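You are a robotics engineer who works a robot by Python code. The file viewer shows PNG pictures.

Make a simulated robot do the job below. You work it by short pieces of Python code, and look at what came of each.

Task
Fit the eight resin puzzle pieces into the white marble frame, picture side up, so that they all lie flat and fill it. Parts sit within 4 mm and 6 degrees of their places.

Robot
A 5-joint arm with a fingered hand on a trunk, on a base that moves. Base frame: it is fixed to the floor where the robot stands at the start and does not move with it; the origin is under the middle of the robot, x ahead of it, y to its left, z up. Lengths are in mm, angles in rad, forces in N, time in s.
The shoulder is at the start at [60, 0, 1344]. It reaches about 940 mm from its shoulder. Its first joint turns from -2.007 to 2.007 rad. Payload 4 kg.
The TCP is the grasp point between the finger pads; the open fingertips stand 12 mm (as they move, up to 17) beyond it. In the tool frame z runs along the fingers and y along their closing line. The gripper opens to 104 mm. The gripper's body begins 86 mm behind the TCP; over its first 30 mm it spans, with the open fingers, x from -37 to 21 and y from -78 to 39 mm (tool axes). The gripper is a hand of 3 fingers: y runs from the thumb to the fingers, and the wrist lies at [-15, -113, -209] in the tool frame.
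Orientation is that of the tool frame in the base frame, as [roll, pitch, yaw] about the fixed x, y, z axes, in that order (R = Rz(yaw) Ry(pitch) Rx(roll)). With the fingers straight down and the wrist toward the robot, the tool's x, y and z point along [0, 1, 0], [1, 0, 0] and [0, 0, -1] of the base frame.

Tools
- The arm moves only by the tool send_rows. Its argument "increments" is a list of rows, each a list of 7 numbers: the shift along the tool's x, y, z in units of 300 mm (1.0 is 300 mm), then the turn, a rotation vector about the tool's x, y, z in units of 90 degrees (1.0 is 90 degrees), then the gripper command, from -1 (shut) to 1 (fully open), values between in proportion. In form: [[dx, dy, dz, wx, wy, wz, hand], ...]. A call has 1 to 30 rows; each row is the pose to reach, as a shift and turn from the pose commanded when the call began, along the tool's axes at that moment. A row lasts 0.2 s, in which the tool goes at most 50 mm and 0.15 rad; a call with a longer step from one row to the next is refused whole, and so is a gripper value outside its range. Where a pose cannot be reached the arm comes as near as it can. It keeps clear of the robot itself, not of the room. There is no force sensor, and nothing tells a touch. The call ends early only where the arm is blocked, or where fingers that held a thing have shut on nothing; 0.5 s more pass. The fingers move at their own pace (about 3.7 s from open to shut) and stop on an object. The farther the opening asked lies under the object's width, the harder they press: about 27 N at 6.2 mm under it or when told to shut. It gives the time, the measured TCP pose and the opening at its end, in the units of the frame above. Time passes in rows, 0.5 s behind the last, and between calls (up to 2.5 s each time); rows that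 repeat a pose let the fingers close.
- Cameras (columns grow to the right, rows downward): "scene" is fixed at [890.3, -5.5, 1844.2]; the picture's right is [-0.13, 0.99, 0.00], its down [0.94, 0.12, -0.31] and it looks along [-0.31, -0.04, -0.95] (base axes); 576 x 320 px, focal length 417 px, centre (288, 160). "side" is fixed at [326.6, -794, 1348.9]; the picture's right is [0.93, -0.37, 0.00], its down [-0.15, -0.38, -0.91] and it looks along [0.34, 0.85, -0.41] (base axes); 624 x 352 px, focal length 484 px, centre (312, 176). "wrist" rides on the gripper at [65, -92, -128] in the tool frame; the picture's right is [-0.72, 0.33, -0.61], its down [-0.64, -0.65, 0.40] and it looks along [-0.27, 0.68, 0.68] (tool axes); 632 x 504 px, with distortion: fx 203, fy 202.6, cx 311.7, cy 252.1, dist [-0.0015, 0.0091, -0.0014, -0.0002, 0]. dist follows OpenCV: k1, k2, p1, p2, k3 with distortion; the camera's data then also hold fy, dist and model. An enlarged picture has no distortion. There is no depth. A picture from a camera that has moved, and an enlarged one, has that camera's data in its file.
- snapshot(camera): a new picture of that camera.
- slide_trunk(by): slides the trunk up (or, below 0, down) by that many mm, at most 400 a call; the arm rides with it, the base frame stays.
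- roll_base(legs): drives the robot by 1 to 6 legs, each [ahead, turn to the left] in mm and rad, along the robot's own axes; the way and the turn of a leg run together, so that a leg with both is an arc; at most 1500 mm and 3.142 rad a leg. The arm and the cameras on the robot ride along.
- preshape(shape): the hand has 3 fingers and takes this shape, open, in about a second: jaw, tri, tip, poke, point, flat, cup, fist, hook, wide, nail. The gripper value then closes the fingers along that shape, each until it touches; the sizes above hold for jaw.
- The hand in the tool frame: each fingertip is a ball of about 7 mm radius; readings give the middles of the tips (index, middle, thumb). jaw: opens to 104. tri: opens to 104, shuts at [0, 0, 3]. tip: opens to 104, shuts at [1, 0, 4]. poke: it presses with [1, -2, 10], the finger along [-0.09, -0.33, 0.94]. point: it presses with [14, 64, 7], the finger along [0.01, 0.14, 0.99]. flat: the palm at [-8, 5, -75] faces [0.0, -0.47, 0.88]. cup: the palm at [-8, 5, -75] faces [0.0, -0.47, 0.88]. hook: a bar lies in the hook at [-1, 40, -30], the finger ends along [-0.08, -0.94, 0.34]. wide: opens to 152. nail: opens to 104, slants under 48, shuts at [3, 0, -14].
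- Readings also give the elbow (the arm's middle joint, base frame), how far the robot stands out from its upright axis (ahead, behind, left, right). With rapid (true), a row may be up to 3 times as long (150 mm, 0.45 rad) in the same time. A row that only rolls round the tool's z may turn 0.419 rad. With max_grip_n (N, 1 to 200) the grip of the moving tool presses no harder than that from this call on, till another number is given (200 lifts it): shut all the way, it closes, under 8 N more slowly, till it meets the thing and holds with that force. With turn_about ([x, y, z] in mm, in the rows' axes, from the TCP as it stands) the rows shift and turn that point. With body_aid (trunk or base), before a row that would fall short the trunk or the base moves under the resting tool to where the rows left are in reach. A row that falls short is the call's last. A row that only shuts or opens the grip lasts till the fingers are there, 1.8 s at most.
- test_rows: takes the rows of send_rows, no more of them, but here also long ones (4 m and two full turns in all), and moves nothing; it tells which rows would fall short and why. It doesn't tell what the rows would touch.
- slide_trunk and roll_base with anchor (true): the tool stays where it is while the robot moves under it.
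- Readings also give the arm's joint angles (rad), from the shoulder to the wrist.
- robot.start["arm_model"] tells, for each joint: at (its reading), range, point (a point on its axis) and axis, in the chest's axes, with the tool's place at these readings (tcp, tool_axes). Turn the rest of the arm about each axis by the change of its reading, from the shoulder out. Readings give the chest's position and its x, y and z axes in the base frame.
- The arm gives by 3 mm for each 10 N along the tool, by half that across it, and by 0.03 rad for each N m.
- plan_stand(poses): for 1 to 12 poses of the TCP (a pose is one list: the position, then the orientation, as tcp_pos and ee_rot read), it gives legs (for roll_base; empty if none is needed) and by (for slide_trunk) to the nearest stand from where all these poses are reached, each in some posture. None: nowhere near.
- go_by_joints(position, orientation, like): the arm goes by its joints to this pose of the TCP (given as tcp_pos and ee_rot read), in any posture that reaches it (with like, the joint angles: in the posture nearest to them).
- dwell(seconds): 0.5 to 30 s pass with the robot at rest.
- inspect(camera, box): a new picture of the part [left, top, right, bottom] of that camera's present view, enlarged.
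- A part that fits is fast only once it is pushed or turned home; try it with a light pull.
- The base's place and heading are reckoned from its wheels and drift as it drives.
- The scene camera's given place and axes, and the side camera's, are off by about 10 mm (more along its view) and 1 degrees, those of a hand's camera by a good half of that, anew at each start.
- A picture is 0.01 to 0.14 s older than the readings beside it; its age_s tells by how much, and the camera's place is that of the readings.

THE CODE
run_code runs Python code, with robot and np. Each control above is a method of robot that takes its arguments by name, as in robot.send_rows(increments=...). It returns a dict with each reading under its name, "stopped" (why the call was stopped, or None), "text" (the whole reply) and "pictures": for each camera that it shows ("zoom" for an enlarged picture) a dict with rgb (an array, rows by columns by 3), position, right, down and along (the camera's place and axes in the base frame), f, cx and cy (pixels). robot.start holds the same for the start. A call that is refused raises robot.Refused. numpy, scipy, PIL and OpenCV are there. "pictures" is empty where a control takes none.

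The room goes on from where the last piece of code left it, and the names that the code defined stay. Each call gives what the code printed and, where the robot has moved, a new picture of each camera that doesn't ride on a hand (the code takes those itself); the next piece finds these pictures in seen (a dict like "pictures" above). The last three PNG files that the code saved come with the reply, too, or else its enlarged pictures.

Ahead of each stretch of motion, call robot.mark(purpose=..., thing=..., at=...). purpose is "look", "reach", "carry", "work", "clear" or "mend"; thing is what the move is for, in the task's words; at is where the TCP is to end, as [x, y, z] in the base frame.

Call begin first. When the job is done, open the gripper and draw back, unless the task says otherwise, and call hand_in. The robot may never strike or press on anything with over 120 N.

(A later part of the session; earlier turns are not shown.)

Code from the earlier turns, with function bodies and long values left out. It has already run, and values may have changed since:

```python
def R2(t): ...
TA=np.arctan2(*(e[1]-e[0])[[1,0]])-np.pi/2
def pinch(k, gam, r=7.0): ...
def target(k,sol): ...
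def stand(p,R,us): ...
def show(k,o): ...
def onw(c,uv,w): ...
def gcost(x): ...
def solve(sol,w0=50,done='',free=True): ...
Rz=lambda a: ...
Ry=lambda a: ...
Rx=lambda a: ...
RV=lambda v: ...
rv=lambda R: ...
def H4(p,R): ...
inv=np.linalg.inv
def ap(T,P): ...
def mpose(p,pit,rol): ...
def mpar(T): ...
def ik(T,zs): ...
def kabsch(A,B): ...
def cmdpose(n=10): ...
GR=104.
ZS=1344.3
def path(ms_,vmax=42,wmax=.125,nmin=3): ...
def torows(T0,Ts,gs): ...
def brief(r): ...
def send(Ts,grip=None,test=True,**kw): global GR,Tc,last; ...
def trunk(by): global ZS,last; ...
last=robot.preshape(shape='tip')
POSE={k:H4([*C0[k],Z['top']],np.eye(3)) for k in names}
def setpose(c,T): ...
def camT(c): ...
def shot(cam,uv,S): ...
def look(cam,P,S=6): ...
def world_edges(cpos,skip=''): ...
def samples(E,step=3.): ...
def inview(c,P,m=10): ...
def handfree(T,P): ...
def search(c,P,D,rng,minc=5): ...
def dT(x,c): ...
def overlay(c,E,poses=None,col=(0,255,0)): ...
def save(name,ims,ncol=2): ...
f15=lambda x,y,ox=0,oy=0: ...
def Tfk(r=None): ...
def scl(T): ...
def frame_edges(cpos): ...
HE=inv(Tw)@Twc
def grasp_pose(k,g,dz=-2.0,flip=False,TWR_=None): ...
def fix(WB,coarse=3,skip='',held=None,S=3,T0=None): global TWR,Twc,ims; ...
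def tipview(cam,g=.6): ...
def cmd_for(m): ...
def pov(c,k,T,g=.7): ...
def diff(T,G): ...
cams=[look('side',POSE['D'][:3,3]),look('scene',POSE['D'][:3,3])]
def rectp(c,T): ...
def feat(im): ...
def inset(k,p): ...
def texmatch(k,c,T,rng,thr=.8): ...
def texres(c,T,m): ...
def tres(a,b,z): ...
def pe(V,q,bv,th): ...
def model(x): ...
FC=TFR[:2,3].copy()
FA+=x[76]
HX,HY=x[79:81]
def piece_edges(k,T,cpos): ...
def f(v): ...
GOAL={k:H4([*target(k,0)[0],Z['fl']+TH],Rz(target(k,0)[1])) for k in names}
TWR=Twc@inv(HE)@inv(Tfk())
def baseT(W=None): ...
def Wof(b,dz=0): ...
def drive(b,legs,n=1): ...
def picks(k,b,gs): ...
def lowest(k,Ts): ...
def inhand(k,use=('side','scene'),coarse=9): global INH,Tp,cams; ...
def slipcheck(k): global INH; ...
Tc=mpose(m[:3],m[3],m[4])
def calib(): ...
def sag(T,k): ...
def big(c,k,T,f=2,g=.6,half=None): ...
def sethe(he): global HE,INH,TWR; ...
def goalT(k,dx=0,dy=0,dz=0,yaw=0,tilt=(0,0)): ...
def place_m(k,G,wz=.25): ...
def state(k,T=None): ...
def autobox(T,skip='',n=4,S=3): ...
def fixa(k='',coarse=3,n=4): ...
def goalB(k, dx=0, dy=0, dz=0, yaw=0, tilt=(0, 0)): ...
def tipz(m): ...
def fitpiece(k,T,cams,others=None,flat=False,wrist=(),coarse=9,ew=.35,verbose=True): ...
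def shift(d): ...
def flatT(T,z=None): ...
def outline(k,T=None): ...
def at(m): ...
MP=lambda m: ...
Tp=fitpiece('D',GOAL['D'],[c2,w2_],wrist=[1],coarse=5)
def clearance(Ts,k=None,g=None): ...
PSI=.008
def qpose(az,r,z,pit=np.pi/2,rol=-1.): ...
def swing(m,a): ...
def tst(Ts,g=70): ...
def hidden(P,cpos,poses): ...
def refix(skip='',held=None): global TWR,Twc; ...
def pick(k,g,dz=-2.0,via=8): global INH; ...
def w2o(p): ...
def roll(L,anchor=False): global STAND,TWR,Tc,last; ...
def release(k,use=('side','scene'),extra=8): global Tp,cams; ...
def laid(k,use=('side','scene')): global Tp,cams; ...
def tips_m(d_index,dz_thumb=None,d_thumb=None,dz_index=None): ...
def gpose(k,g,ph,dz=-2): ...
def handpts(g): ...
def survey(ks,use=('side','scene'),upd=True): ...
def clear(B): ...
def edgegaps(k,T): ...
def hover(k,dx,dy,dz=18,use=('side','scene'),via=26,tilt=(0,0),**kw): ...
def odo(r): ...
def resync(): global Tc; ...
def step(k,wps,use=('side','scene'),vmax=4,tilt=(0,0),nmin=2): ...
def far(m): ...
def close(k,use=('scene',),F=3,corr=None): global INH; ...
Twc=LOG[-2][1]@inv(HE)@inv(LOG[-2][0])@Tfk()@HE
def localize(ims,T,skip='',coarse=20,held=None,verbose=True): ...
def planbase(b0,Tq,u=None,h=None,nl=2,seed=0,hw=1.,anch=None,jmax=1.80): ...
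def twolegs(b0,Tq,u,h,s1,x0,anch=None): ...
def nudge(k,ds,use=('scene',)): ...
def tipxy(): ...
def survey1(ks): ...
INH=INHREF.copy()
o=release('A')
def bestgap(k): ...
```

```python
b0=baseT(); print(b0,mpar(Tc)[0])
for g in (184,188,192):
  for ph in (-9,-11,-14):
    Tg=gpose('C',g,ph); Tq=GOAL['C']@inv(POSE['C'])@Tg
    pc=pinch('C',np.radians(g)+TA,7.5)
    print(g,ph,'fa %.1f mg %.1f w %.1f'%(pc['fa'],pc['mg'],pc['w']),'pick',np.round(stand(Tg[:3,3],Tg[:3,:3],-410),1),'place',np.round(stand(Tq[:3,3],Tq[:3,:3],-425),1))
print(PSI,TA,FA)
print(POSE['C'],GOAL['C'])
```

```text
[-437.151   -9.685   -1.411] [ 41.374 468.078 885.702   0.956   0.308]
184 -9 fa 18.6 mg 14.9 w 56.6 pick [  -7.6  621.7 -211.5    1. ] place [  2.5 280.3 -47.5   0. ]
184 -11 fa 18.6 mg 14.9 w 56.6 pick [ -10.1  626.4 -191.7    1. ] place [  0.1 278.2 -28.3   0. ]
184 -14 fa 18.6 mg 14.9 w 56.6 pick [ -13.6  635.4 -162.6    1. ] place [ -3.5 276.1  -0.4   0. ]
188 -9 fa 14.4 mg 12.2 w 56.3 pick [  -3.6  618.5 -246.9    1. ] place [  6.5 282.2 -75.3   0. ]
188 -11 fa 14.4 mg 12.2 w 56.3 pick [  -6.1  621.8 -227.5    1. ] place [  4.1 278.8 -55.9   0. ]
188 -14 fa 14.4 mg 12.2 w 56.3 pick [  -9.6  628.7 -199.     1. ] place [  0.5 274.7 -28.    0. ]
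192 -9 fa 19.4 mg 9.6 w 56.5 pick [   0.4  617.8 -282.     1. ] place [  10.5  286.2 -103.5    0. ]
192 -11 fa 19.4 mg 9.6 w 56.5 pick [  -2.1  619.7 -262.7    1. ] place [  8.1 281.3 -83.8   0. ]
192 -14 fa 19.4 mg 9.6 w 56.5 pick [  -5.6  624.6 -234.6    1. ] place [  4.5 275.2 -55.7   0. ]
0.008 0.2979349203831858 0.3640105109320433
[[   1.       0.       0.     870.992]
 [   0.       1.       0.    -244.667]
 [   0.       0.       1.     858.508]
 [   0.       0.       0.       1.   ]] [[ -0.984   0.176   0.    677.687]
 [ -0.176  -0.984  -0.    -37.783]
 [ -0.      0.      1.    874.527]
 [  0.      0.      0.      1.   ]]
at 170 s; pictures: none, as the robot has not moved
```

```python
Tg=gpose('C',188,-11); Tq=GOAL['C']@inv(POSE['C'])@Tg
L,b=planbase(b0,Tg,nl=1)
for u in(-430,-440,-450):
    L2_,b2=planbase(b,Tq,u=u,nl=1)
    Th=inv(Wof(b2))@Tq
    for dz in(10,30,60):
        T_=Th.copy(); T_[2,3]+=dz; print('   ',dz,ik(T_,ZS).round(2))
    picks('G',b2,[222,228,234])
```

```text
legs [[161.305, -0.005]] -> base [-412. -169.] -81.1 clear [ 49. 102. 371.] q [ -1.31   1.25   1.09   1.48   2.83 631.58]
legs [[-173.917, -0.095]] -> base [-431.    4.] -86.5 clear [ 52. 104. 388.] q [ -1.58   0.74   2.44  -0.72  -0.31 309.67]
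    10 [ -1.58   0.71   2.45  -0.69  -0.31 305.58]
    30 [ -1.58   0.63   2.47  -0.64  -0.31 298.25]
    60 [ -1.58   0.52   2.5   -0.55  -0.31 289.49]
  G 222 ph -13.4 fa 20.8 mg 15.8 w 58.3 T [ -1.95   1.4    0.76   1.66   2.77 671.72] place [ -5. 325.  15.   0.]
  G 228 ph -19.5 fa 13.8 mg 11.7 w 57.8 T [ -1.93   1.45   0.67   1.74   2.61 679.68] place [ -6. 319.  27.   0.]
  G 234 ph -26.5 fa 21.2 mg 7.8 w 58.3 T [ -1.92   1.57   0.46   1.89   2.45 692.74] place [ -6. 309.  40.   0.]
legs [[-174.168, 0.012]] -> base [-440.    3.] -80.4 clear [ 52. 104. 388.] q [ -1.47   0.74   2.43  -0.71  -0.31 312.29]
    10 [ -1.47   0.71   2.44  -0.68  -0.31 308.24]
    30 [ -1.47   0.63   2.46  -0.63  -0.31 300.96]
    60 [ -1.47   0.52   2.49  -0.55  -0.31 292.29]
  G 222 ph -13.6 fa 20.8 mg 15.8 w 58.3 T [ -1.84   1.42   0.73   1.68   2.76 674.47] place [ -5. 325.  16.   0.]
  G 228 ph -19.6 fa 13.8 mg 11.7 w 57.8 T [ -1.83   1.47   0.64   1.76   2.61 682.5 ] place [ -6. 319.  28.   0.]
  G 234 ph -26.7 fa 21.2 mg 7.8 w 58.3 T [ -1.81   1.61   0.38   1.93   2.45 695.65] place [ -6. 309.  41.   0.]
legs [[-174.411, 0.124]] -> base [-449.    1.] -74.0 clear [ 52. 105. 388.] q [ -1.36   0.74   2.42  -0.7   -0.31 315.07]
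    10 [ -1.36   0.71   2.43  -0.68  -0.31 311.06]
    30 [ -1.36   0.64   2.45  -0.63  -0.31 303.85]
    60 [ -1.36   0.52   2.48  -0.54  -0.31 295.27]
  G 222 ph -13.7 fa 20.8 mg 15.8 w 58.3 T [ -1.72   1.43   0.7    1.7    2.76 677.4 ] place [ -5. 325.  17.   0.]
  G 228 ph -19.7 fa 13.8 mg 11.7 w 57.8 T [ -1.71   1.49   0.59   1.78   2.61 685.51] place [ -6. 319.  29.   0.]
  G 234 ph -26.8 fa 21.2 mg 7.8 w 58.3 T [ -1.7    1.7    0.21   2.02   2.45 698.75] place [ -7. 309.  42.   0.]
at 170 s; pictures: none, as the robot has not moved
```

```python
p=Tfk()[:3,3]; dzW=ap(TWR,p)[2]-p[2]
mg=mpar(inv(Wof(b,dzW))@Tg)[0]; m0=mpar(Tc)[0]; print(m0,mg)
mh=mg+[0,0,34,0,0]
v1=m0+[0,0,50,0,0]; v2=(m0+mh)/2; v2[2]=945; v3=mh+[0,0,35,0,0]
Ts=path([v1,v2,v3,mh]); print(len(Ts)); clearance(Ts,g=72); print(tst(Ts))
print([ik(T,ZS).round(2).tolist() for T in Ts[::4]])
```

```text
[ 41.374 468.078 885.702   0.956   0.308] [191.813 478.742 861.78    2.248   2.832]
27
 lowest over laid pieces [9, 24, 32, 35, 36, 36, 35, 34, 33, 32, 31, 30, 30, 30, 30, 30, 31, 32, 33, 34, 35, 36, 36, 34, 29, 18, 8]
every row is in reach
[[-1.55, 0.71, 2.23, -0.4, 0.32, 372.26], [-1.49, 0.6, 2.16, -0.04, 0.68, 392.37], [-1.43, 0.62, 2.05, 0.26, 1.08, 424.69], [-1.39, 0.67, 1.91, 0.55, 1.48, 460.89], [-1.35, 0.75, 1.75, 0.84, 1.9, 502.81], [-1.33, 0.88, 1.53, 1.15, 2.32, 551.99], [-1.31, 1.08, 1.23, 1.46, 2.75, 609.52]]
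at 170 s; pictures: scene, side
```

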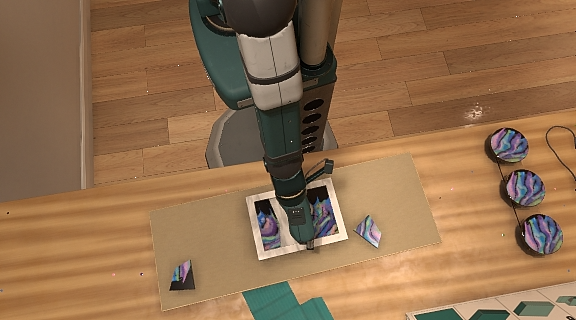

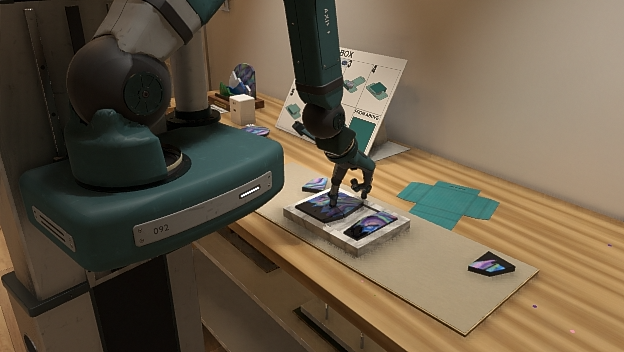

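```python
robot.mark(purpose='reach',thing='resin puzzle piece',at=w2o(Tg[:3,3]))
send(Ts,grip=[GR]*3+[72]*(len(Ts)-3))
roll(L)
o=fixa('',coarse=26,n=3); o=fixa('',n=3); print(baseT()); picks('C',baseT(),[186,188,190])
Tg_,mg,ph,pc=grasp_pose('C',188); print(mg-mpar(Tfk())[0]); save('a.png',o,3)
```

```text
{'stopped': None, 't': 175.5, 'tcp_pos': [810.9, -97.0, 897.0], 'gripper_width': 71.5, 'fingertips': [[-0.3, 43.2, 4.4], [-9.2, -4.5, -46.7], [0.3, -44.0, 2.9]], 'joint angles': [-1.307, 1.166, 0.0, 1.141, 0.0, 1.513, 2.838], 'robot x, y, heading': [293.0, -132.5, -1.123], 'chest position': [296.4, -130.2, 1214.6]}
 fk-cmd [ 1.417 -0.254  0.17 ] [-0.     0.003  0.007]
{'stopped': None, 't': 177.0, 'tcp_pos': [880.4, -246.9, 897.1], 'gripper_width': 71.5, 'fingertips': [[-0.3, 43.2, 4.4], [-9.2, -4.5, -46.7], [0.3, -44.0, 2.9]], 'joint angles': [-1.307, 1.164, 0.0, 1.143, 0.0, 1.511, 2.836], 'robot x, y, heading': [366.4, -276.6, -1.132], 'chest position': [364.4, -274.3, 1215.7]}
 planned [-411.753 -168.98    -1.416] odometry [-412.891 -167.168   -1.421]
 coarse [ 4. -2.  0.] 1.0
 coarse [-3. -2.  0.] -0.8
 localize n 1200 med 0.29 inl 0.83
 loc tex 1310 med 0.04 moved [ 0.14  -0.091 -0.032]
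 vision-pred [2.214 2.831 0.919] [-0.006  0.008  0.003]
 loc tex 1306 med 0.04 moved [ 0.136 -0.098 -0.025]
 vision-pred [-0.007  0.002 -0.005] [ 0. -0.  0.]
[-410.341 -166.765   -1.417]
  C 186 ph -9.4 fa 16.0 mg 13.5 w 56.4 T [ -1.31   1.24   1.11   1.46   2.88 628.86] place [  4. 265. -56.   0.]
  C 188 ph -11.2 fa 14.4 mg 12.2 w 56.3 T [ -1.31   1.24   1.1    1.48   2.83 630.73] place [  4. 263. -53.   0.]
  C 190 ph -13.1 fa 16.9 mg 10.9 w 56.4 T [ -1.3    1.25   1.08   1.49   2.78 632.99] place [  4. 261. -49.   0.]
[ -0.33   -1.119 -35.396  -0.007  -0.01 ]
at 177 s; pictures: scene, side, a.png
```

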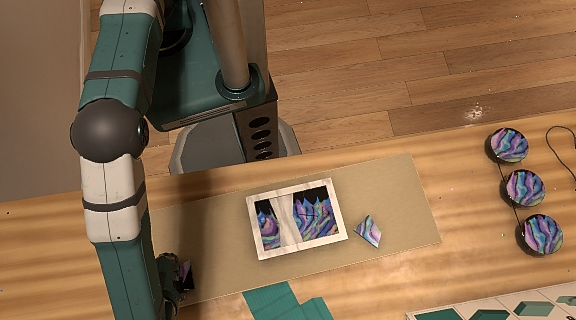

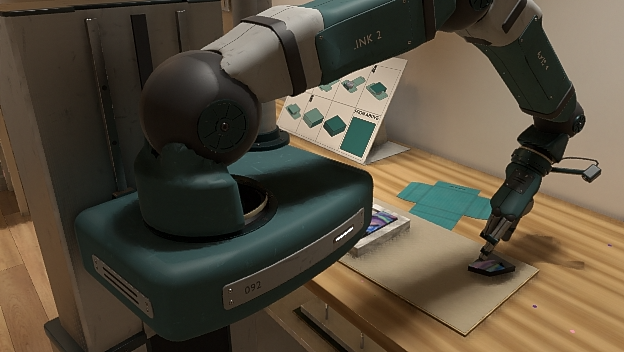

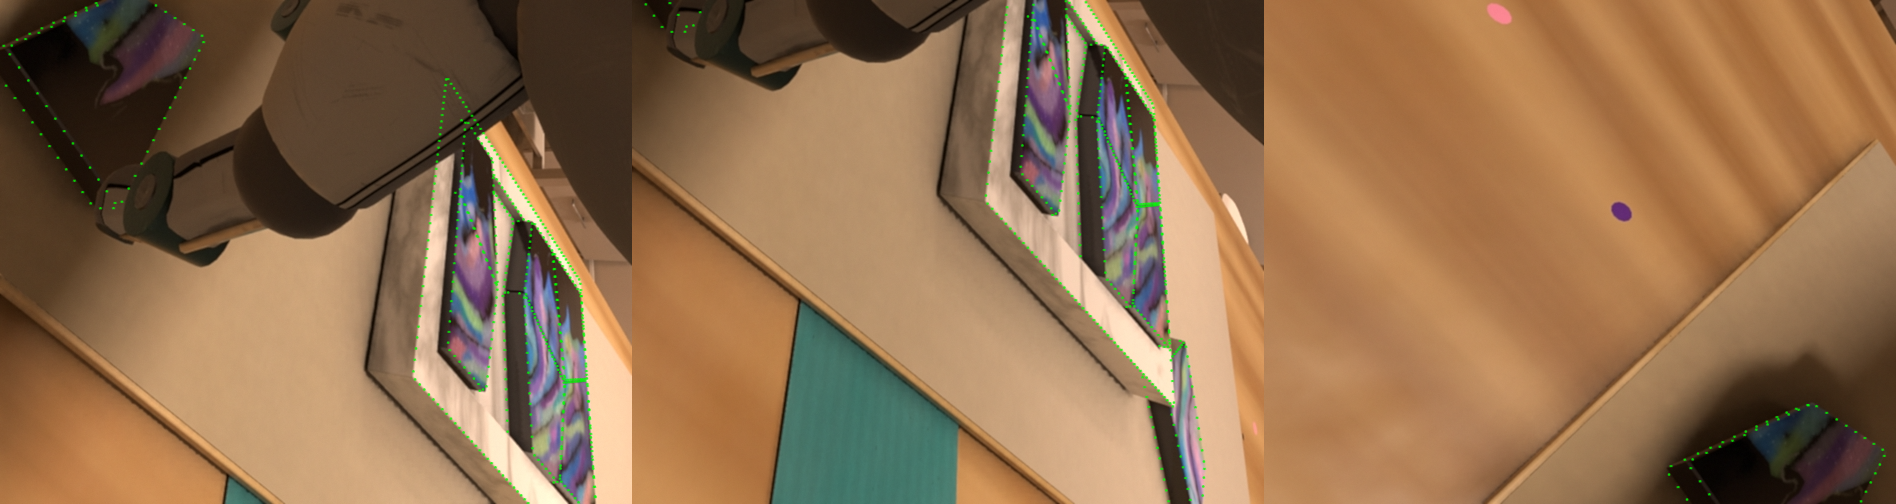

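```python
for g in(186,188):
    pc=pinch('C',np.radians(g)+TA,7.5)
    P=ap(GOAL['C'],[[*pc['f'],0],[*pc['t'],0]]); print(g,((P[:,:2]-FC)@R2(FA)).round(1).tolist(),{j:(-inset(j,ap(inv(POSE[j]),P)[:,:2])).round(1).tolist() for j in 'AFEB'})
o,err=pick('C',188,-1.8); print(err); save('a.png',o[:1]+[tipview('side'),tipview('scene')],3)
```

```text
186 [[2.6, -15.4], [-67.2, -30.6]] {'A': [10.6, 47.3], 'F': [16.0, 38.8], 'E': [26.9, 24.1], 'B': [25.3, 72.0]}
188 [[2.0, -14.2], [-67.2, -31.9]] {'A': [9.4, 46.9], 'F': [15.0, 40.0], 'E': [28.2, 22.8], 'B': [26.4, 71.5]}
 phi -11.0 w 56.3 fa 14.4
{'stopped': None, 't': 178.5, 'tcp_pos': [878.8, -248.1, 861.4], 'gripper_width': 65.2, 'fingertips': [[-0.2, 39.6, 3.7], [-9.2, -4.5, -46.7], [0.0, -40.6, 2.4]], 'joint angles': [-1.306, 1.234, 0.0, 1.117, 0.0, 1.463, 2.822], 'robot x, y, heading': [366.4, -276.5, -1.13], 'chest position': [365.1, -276.1, 1214.7]}
 fk-cmd [ 1.045 -1.28  -0.26 ] [-0.001 -0.001  0.003]
 loc tex 966 med 0.04 moved [-0.417 -0.095 -0.202]
 vision-pred [ 1.903 -0.694  0.262] [ 0.001 -0.003  0.   ]
 err(tool) [ 1.187 -0.162  0.349] dz -0.5704402371935657 tips in piece [[-36.7, -20.3, -2.0], [36.0, 13.5, -1.4]]
[ 0.608 -0.928 -0.57 ]
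at 179 s; pictures: scene, side, a.png
```

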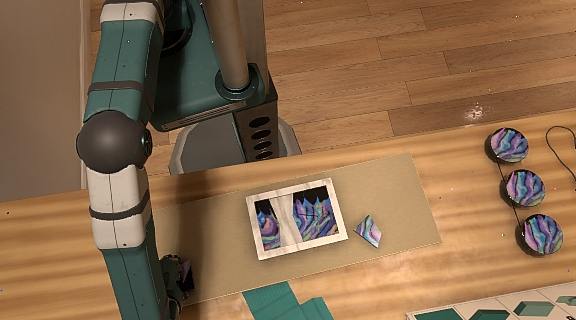

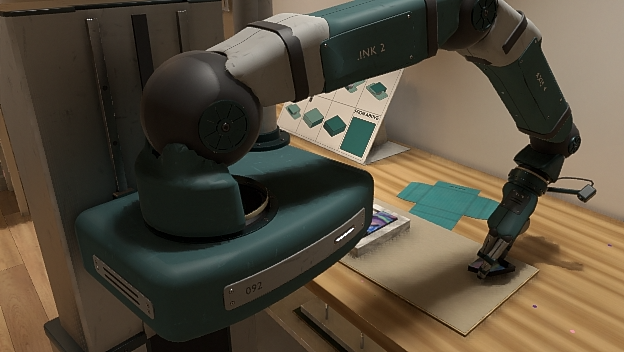

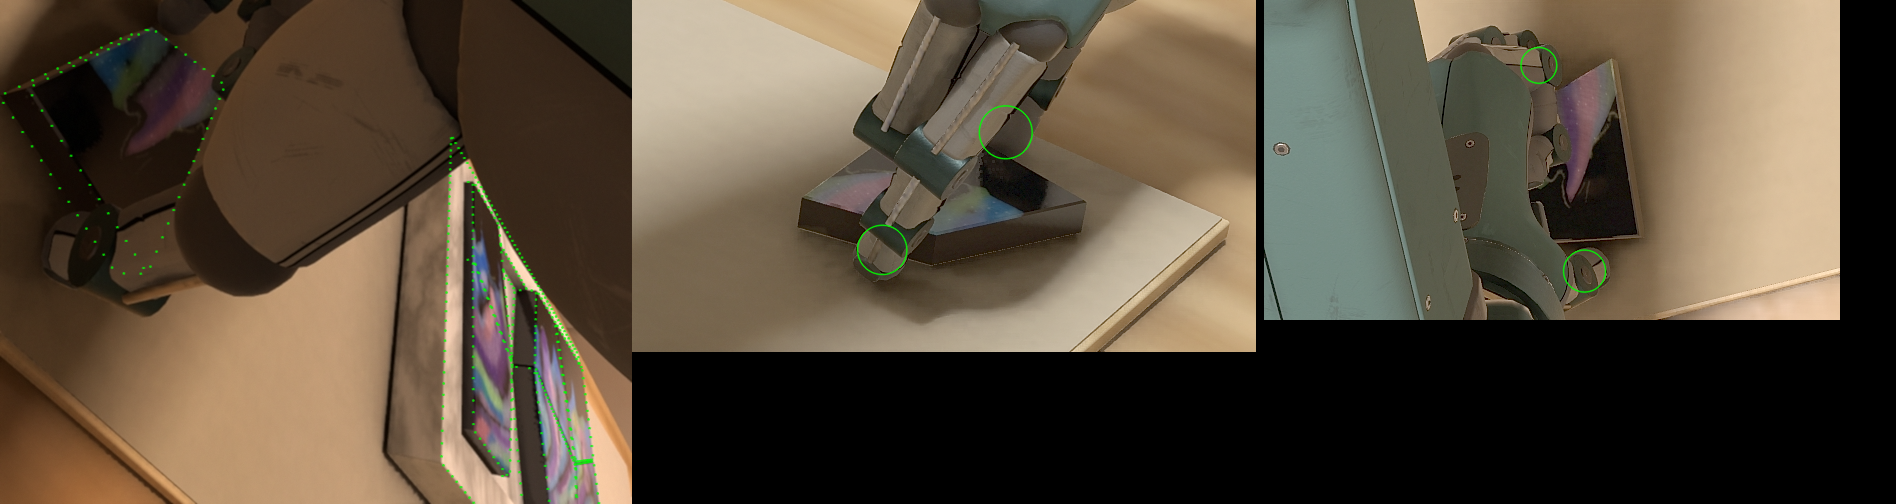

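```python
o=close('C',('side','scene'),corr=-err*[1.2,1.2,0]); save('a.png',o[-3:],3)
P=ap(GOAL['C']@inv(INH),last['fingertips'])[[0,2]]; print(((P[:,:2]-FC)@R2(FA)).round(1).tolist(),{j:(-inset(j,ap(inv(POSE[j]),P)[:,:2])).round(1).tolist() for j in 'AFEB'})
```

```text
{'stopped': None, 't': 179.8, 'tcp_pos': [878.5, -246.3, 862.2], 'gripper_width': 53.2, 'fingertips': [[0.1, 31.9, 4.3], [-9.3, -3.6, -49.8], [-0.3, -37.4, 1.8]], 'joint angles': [-1.307, 1.23, 0.0, 1.122, 0.0, 1.457, 2.824], 'robot x, y, heading': [366.4, -276.5, -1.13], 'chest position': [365.0, -276.1, 1214.7]}
 fk-cmd [ 2.094 -0.511  0.213] [0.004 0.002 0.005]
 loc tex 522 med 0.04 moved [-0.568  0.31  -0.327]
 vision-pred [-2.004  0.737 -1.281] [0.001 0.004 0.   ]
 fit C edges [86, 72, 83] tex [17, 47, 88] med [0.36, 0.17] sd [0.03 0.02 0.03] [0.16 0.1  0.08]
 slip(tool) [-0.459 -0.02  -0.387] [ 0.094 -0.045 -0.188]
 tips in piece [[-31.2, -16.2, -4.0], [31.7, 13.1, -2.0]] [-6.059 -6.82 ]
d(frame axes) [-0.006  0.376  0.468] deg [ 0.056 -0.125  0.166]
[[0.7, -14.9], [-66.5, -32.0]] {'A': [9.9, 46.3], 'F': [14.1, 39.9], 'E': [27.7, 22.6], 'B': [25.5, 70.8]}
at 180 s; pictures: scene, side, a.png
```

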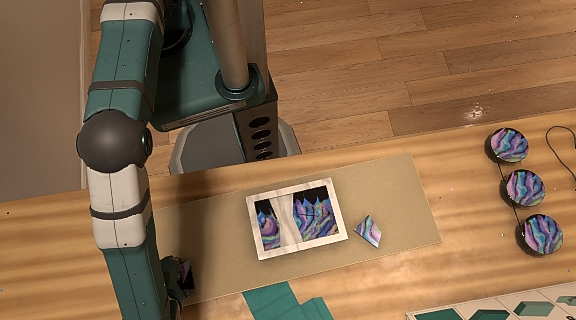

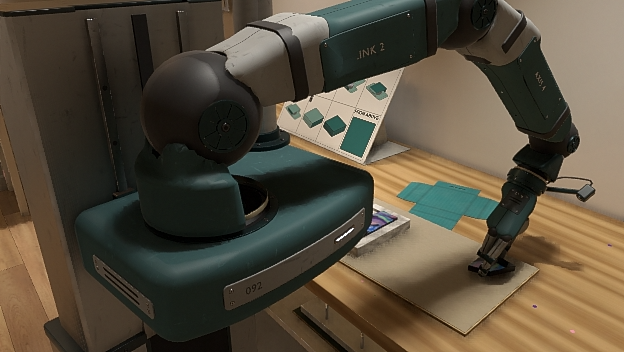

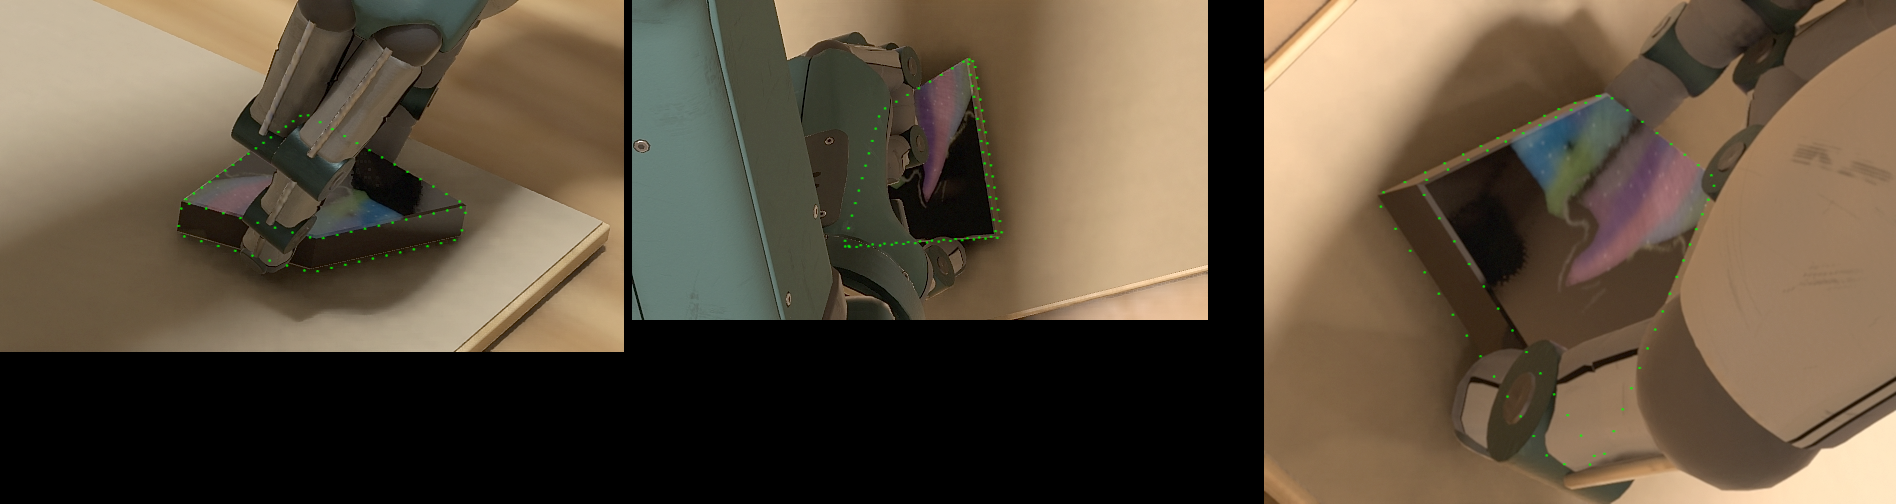

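```python
REFC=setpose(cams[-1],HE); INHREF=INH.copy()
b0=baseT(); Tq=goalB('C',.3,.1,6,0,(0,3))@inv(INH)
L,b=planbase(b0,Tq,u=-443,nl=1)
p=Tfk()[:3,3]; dzW=ap(TWR,p)[2]-p[2]
mq=mpar(inv(Wof(b,dzW))@Tq)[0]; m0=mpar(Tc)[0]; print(m0,mq)
mh=mq+[0,0,34,0,0]
v1=m0+[0,0,60,0,0]; v2=(m0+mh)/2; v2[2]=940; v3=mh+[0,0,15,0,0]
Ts=path([v1,v2,v3,mh]); print(len(Ts)); clearance(Ts,'C',g=54)
print([ik(T,ZS).round(2).tolist() for T in Ts[::4]+Ts[-1:]])
print([((ap(TWR,T[:3,3])[:2]-FC)@R2(FA)).round().tolist() for T in Ts[::4]+Ts[-1:]]); print([round(T[2,3]) for T in Ts])
```

```text
legs [[-173.327, 0.06]] -> base [-442.    3.] -77.7 clear [ 51. 104. 390.] q [ -1.43   0.71   2.4   -0.6   -0.31 319.75]
[190.163 477.45  860.586   2.241   2.822] [114.806 399.219 882.226   0.945  -0.312]
31
 lowest over laid pieces [-15, 5, 17, 23, 27, 28, 29, 29, 29, 28, 28, 28, 29, 29, 28, 27, 27, 27, 27, 27, 28, 29, 29, 30, 31, 32, 33, 34, 33, 30, 26]
[[-1.31, 1.2, 1.14, 1.46, 2.81, 623.94], [-1.29, 0.94, 1.47, 1.22, 2.38, 564.16], [-1.28, 0.79, 1.7, 0.94, 1.92, 513.1], [-1.27, 0.7, 1.88, 0.67, 1.47, 469.23], [-1.29, 0.63, 2.03, 0.42, 1.03, 430.06], [-1.32, 0.57, 2.16, 0.16, 0.6, 392.35], [-1.36, 0.54, 2.29, -0.11, 0.19, 353.6], [-1.41, 0.55, 2.42, -0.42, -0.22, 314.44], [-1.43, 0.58, 2.44, -0.51, -0.31, 308.02]]
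[[71.0, -287.0], [60.0, -277.0], [48.0, -267.0], [36.0, -258.0], [24.0, -248.0], [12.0, -239.0], [1.0, -230.0], [-10.0, -221.0], [-13.0, -219.0]]
[874, 895, 909, 917, 922, 926, 929, 930, 932, 933, 934, 935, 935, 936, 937, 937, 937, 937, 937, 937, 936, 936, 935, 934, 933, 932, 931, 928, 925, 921, 916]
at 180 s; pictures: none, as the robot has not moved
```

```python
robot.mark(purpose='carry',thing='resin puzzle piece',at=w2o(Tq[:3,3]))
send(Ts)
c=slipcheck('C'); INHS=INH.copy(); save('a.png',[c['rgb']],1)
Tq=goalB('C',.3,.1,6,0,(0,3))@inv(INH); L,b=planbase(baseT(),Tq,u=-443,nl=1)
```

```text
{'stopped': None, 't': 186.8, 'tcp_pos': [774.3, -211.2, 918.2], 'gripper_width': 53.1, 'fingertips': [[1.8, 32.1, 3.8], [-8.7, -4.2, -52.2], [0.2, -35.6, 4.0]], 'joint angles': [-1.422, 0.576, 0.0, 2.445, 0.0, -0.506, -0.314], 'robot x, y, heading': [366.4, -276.5, -1.13], 'chest position': [365.1, -276.0, 1214.7]}
 fk-cmd [ 1.465 -0.106  1.737] [-0.    -0.001  0.002]
 n 61 0.14 slip(tool) [ 0.769 -0.256 -0.187] [0.875 0.061 0.007]
 tips in piece [[-31.2, -17.4, -3.3], [29.4, 12.9, -4.8]]
legs [[-169.775, 0.074]] -> base [-442.   -0.] -76.9 clear [ 51. 103. 390.] q [ -1.42   0.72   2.41  -0.63  -0.31 317.33]
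at 187 s; pictures: scene, side, a.png
```

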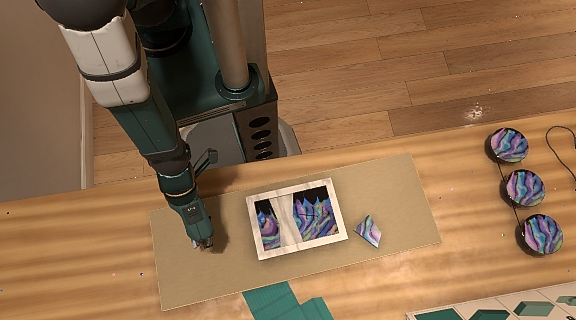

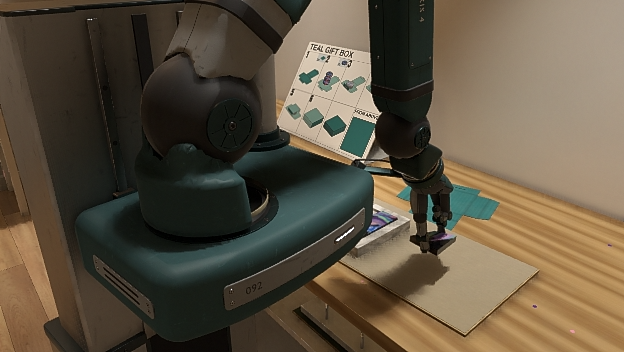

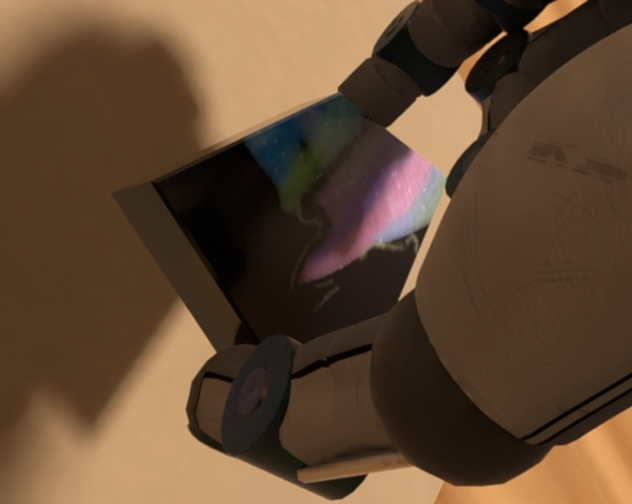

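```python
o=fixa('C',coarse=4,n=3); o2=inhand('C',('side','scene'),coarse=3); save('a.png',o+o2,3)
Tq=goalB('C',.3,.1,6,0,(0,3))@inv(INH); print(baseT()); L,b=planbase(baseT(),Tq,u=-443,nl=1)
```

```text
loc tex 662 med 0.04 moved [-0.233 -0.042 -0.247]
 vision-pred [ 0.971 -1.099 -0.064] [ 0.004 -0.001 -0.   ]
 fit C edges [69, 49, 89] tex [56, 65] med [0.31, 0.21] sd [0.04 0.02 0.03] [0.11 0.08 0.09]
 slip(tool) [-0.359  0.498  0.865] [-0.758  0.172  0.008]
 tips in piece [[-30.5, -17.5, -3.0], [30.1, 12.6, -3.6]] [-6.369 -5.234]
[-409.617 -168.044   -1.417]
legs [[-176.067, 0.069]] -> base [-442.    5.] -77.3 clear [ 50. 102. 389.] q [ -1.41   0.71   2.41  -0.61  -0.32 318.36]
at 187 s; pictures: a.png
```

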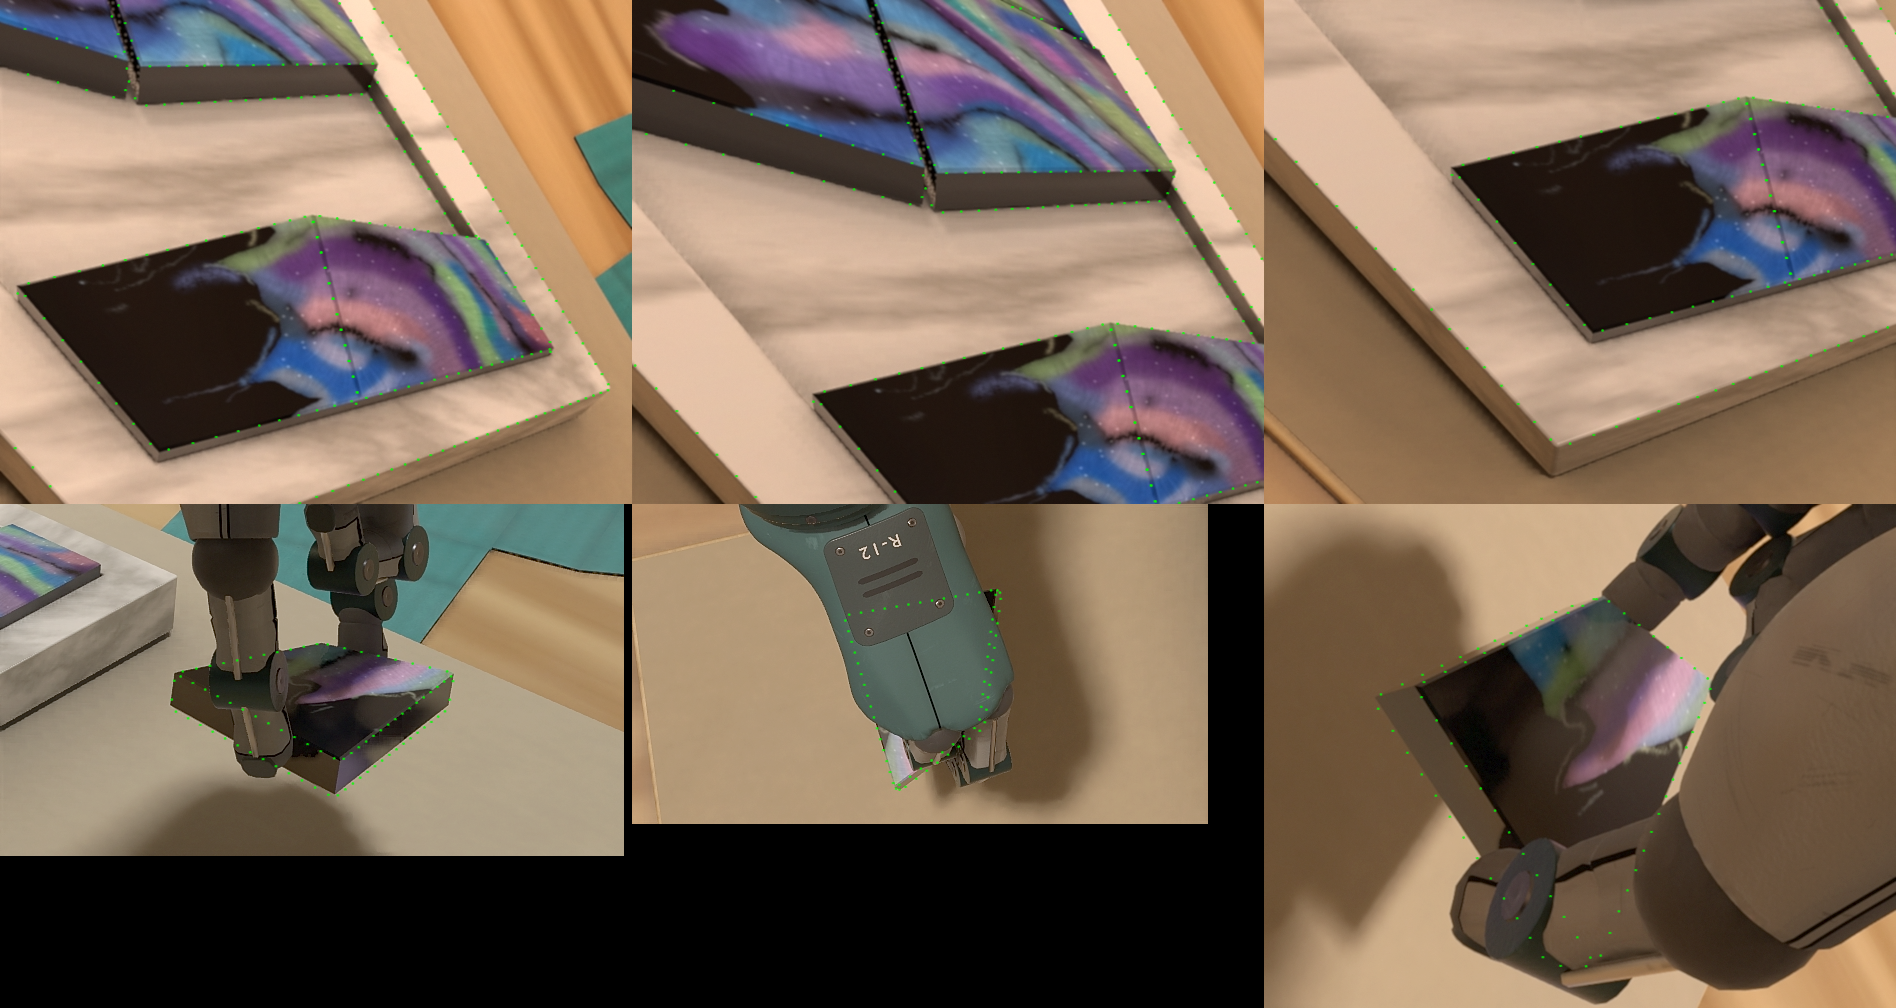

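```python
roll(np.array([[-174.,0.07]]))
o=fixa('C',coarse=26,n=3); o=fixa('C',n=3); print(baseT()); o2=inhand('C',('side','scene'),coarse=3); state('C'); save('a.png',o+o2,3)
m=place_m('C',goalB('C',.3,.1,6,0,(0,3))); print(m-mpar(Tfk())[0],tipz(m))
```

```text
{'stopped': None, 't': 188.6, 'tcp_pos': [689.3, -30.2, 917.6], 'gripper_width': 53.1, 'fingertips': [[1.8, 32.1, 3.8], [-8.7, -4.2, -52.2], [0.2, -35.6, 4.0]], 'joint angles': [-1.424, 0.576, 0.0, 2.445, 0.0, -0.504, -0.311], 'robot x, y, heading': [282.4, -125.8, -1.072], 'chest position': [285.6, -119.9, 1215.0]}
 planned [-442.197    2.842   -1.347] odometry [-441.754    4.161   -1.356]
 coarse [ 2. -2.  0.] 0.0
 coarse [-1.  0.  0.] -0.4
 localize n 621 med 0.22 inl 0.86
 loc tex 561 med 0.07 moved [ 0.036 -0.04  -0.202]
 vision-pred [-1.269  1.842  0.432] [-0.     0.007  0.004]
 loc tex 560 med 0.07 moved [ 0.036 -0.039 -0.202]
 vision-pred [ 0.004 -0.001 -0.005] [ 0. -0.  0.]
[-442.532    4.61    -1.352]
 fit C edges [77, 97, 85] tex [64, 19, 75] med [0.38, 0.14] sd [0.03 0.02 0.02] [0.09 0.06 0.07]
 slip(tool) [ 0.046 -0.077 -0.004] [-0.023  0.053  0.149]
 tips in piece [[-30.6, -17.6, -3.0], [30.0, 12.7, -3.5]] [-6.443 -5.134]
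 now d(frame axes) [ 0.946  3.093 41.895] deg [ 0.43   3.562 -0.013]
 corners(BL,TL,TR,BR) [[0.3, 3.2, 43.8], [0.2, 3.2, 40.7], [0.1, 3.2, 39.3], [0.2, 3.2, 43.4]]
 tips xy [[1.0, -10.3], [-64.0, -28.8]] tip bottoms over floor [42.  44.4]
 plan d(frame axes) [0.931 0.074 5.996] deg [0.123 2.989 0.001] q [ -1.42   0.71   2.41  -0.61  -0.32 317.67]
[  3.1    -0.263 -35.879  -0.01   -0.009] [6.355 8.211]
at 189 s; pictures: scene, side, a.png
```

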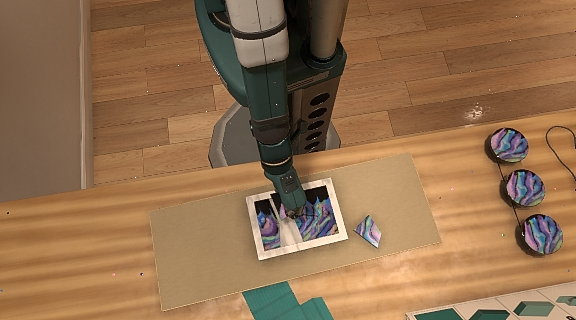

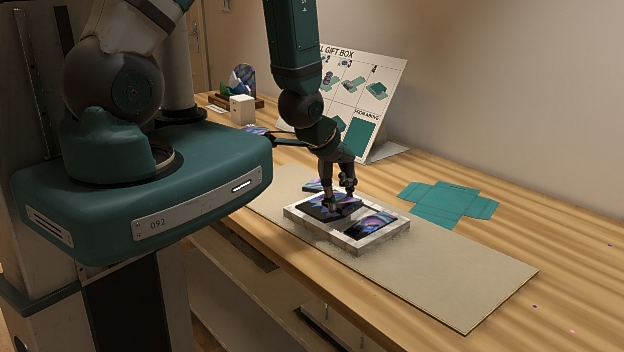

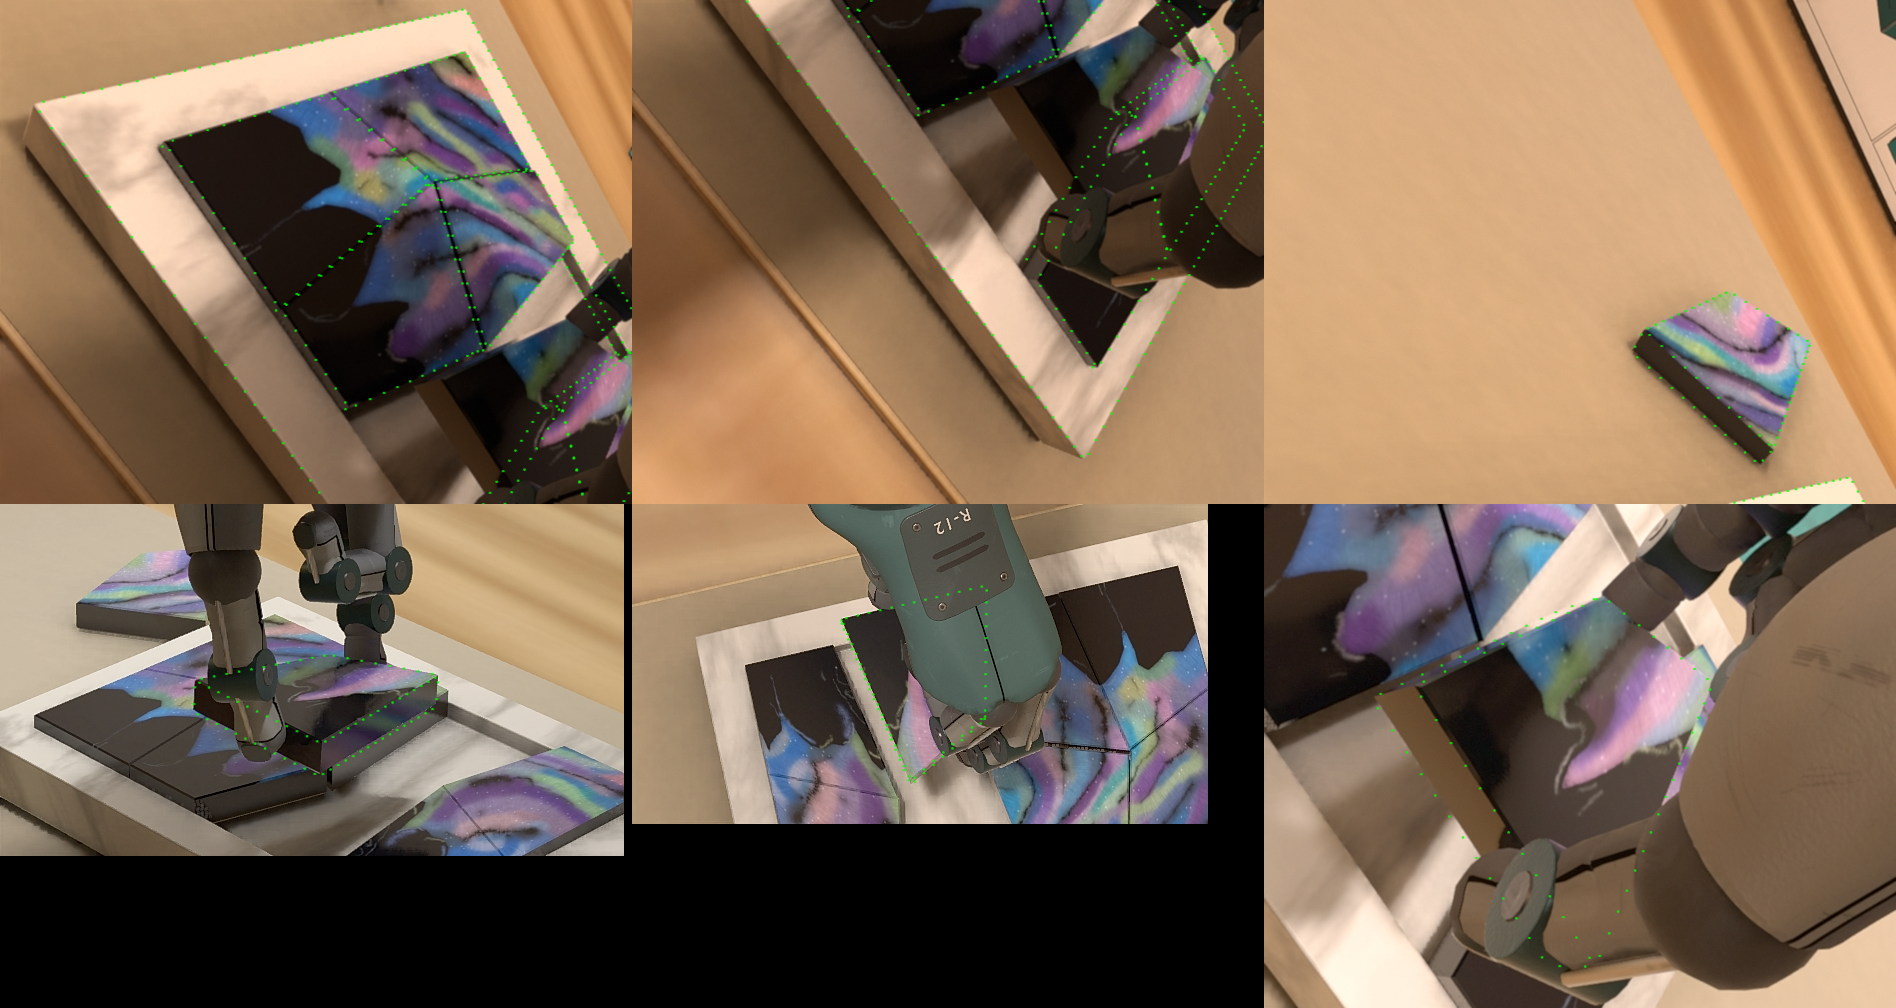

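```python
hover('C',.1,.1,dz=17,via=12,tilt=(0,3),vmax=14)
```

```text
plan d(frame axes) [ 0.731  0.073 16.996] deg [0.126 2.989 0.001] q [ -1.42   0.67   2.42  -0.59  -0.32 313.42]
 lowest over laid pieces [22, 13, 4, 1]
{'stopped': None, 't': 189.8, 'tcp_pos': [690.8, -32.4, 894.8], 'gripper_width': 53.1, 'fingertips': [[1.8, 32.1, 3.8], [-8.7, -4.2, -52.2], [0.2, -35.6, 4.0]], 'joint angles': [-1.417, 0.668, 0.0, 2.426, 0.0, -0.585, -0.318], 'robot x, y, heading': [282.4, -125.9, -1.072], 'chest position': [285.9, -121.0, 1215.3]}
 fk-cmd [ 0.436 -0.812  1.384] [0.003 0.003 0.003]
 loc tex 532 med 0.07 moved [ 0.024  0.055 -0.158]
 vision-pred [ 0.618 -0.348  0.256] [ 0.001 -0.     0.   ]
d(frame axes) [ 0.754 -0.475 17.109] deg [ 0.246  3.084 -0.091]
 fit C edges [76, 85, 94] tex [63, 19, 75] med [0.37, 0.14] sd [0.03 0.02 0.02] [0.09 0.06 0.07]
 slip(tool) [-0.001  0.    -0.013] [-0.006 -0.033 -0.002]
 tips in piece [[-30.6, -17.6, -3.1], [30.0, 12.7, -3.6]] [-6.442 -5.134]
 now d(frame axes) [ 0.754 -0.473 17.122] deg [ 0.215  3.071 -0.087]
 corners(BL,TL,TR,BR) [[0.2, -0.4, 18.7], [0.1, -0.5, 16.0], [0.0, -0.5, 14.9], [0.1, -0.4, 18.5]]
 tips xy [[0.9, -13.9], [-64.2, -32.3]] tip bottoms over floor [17.4 19.4]
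{'L:F': [2.1, 2.0], 'R:E': [0.9, 1.0], 'B:wall': [0.9, 1.0]}
at 190 s; pictures: scene, side, a.png
```

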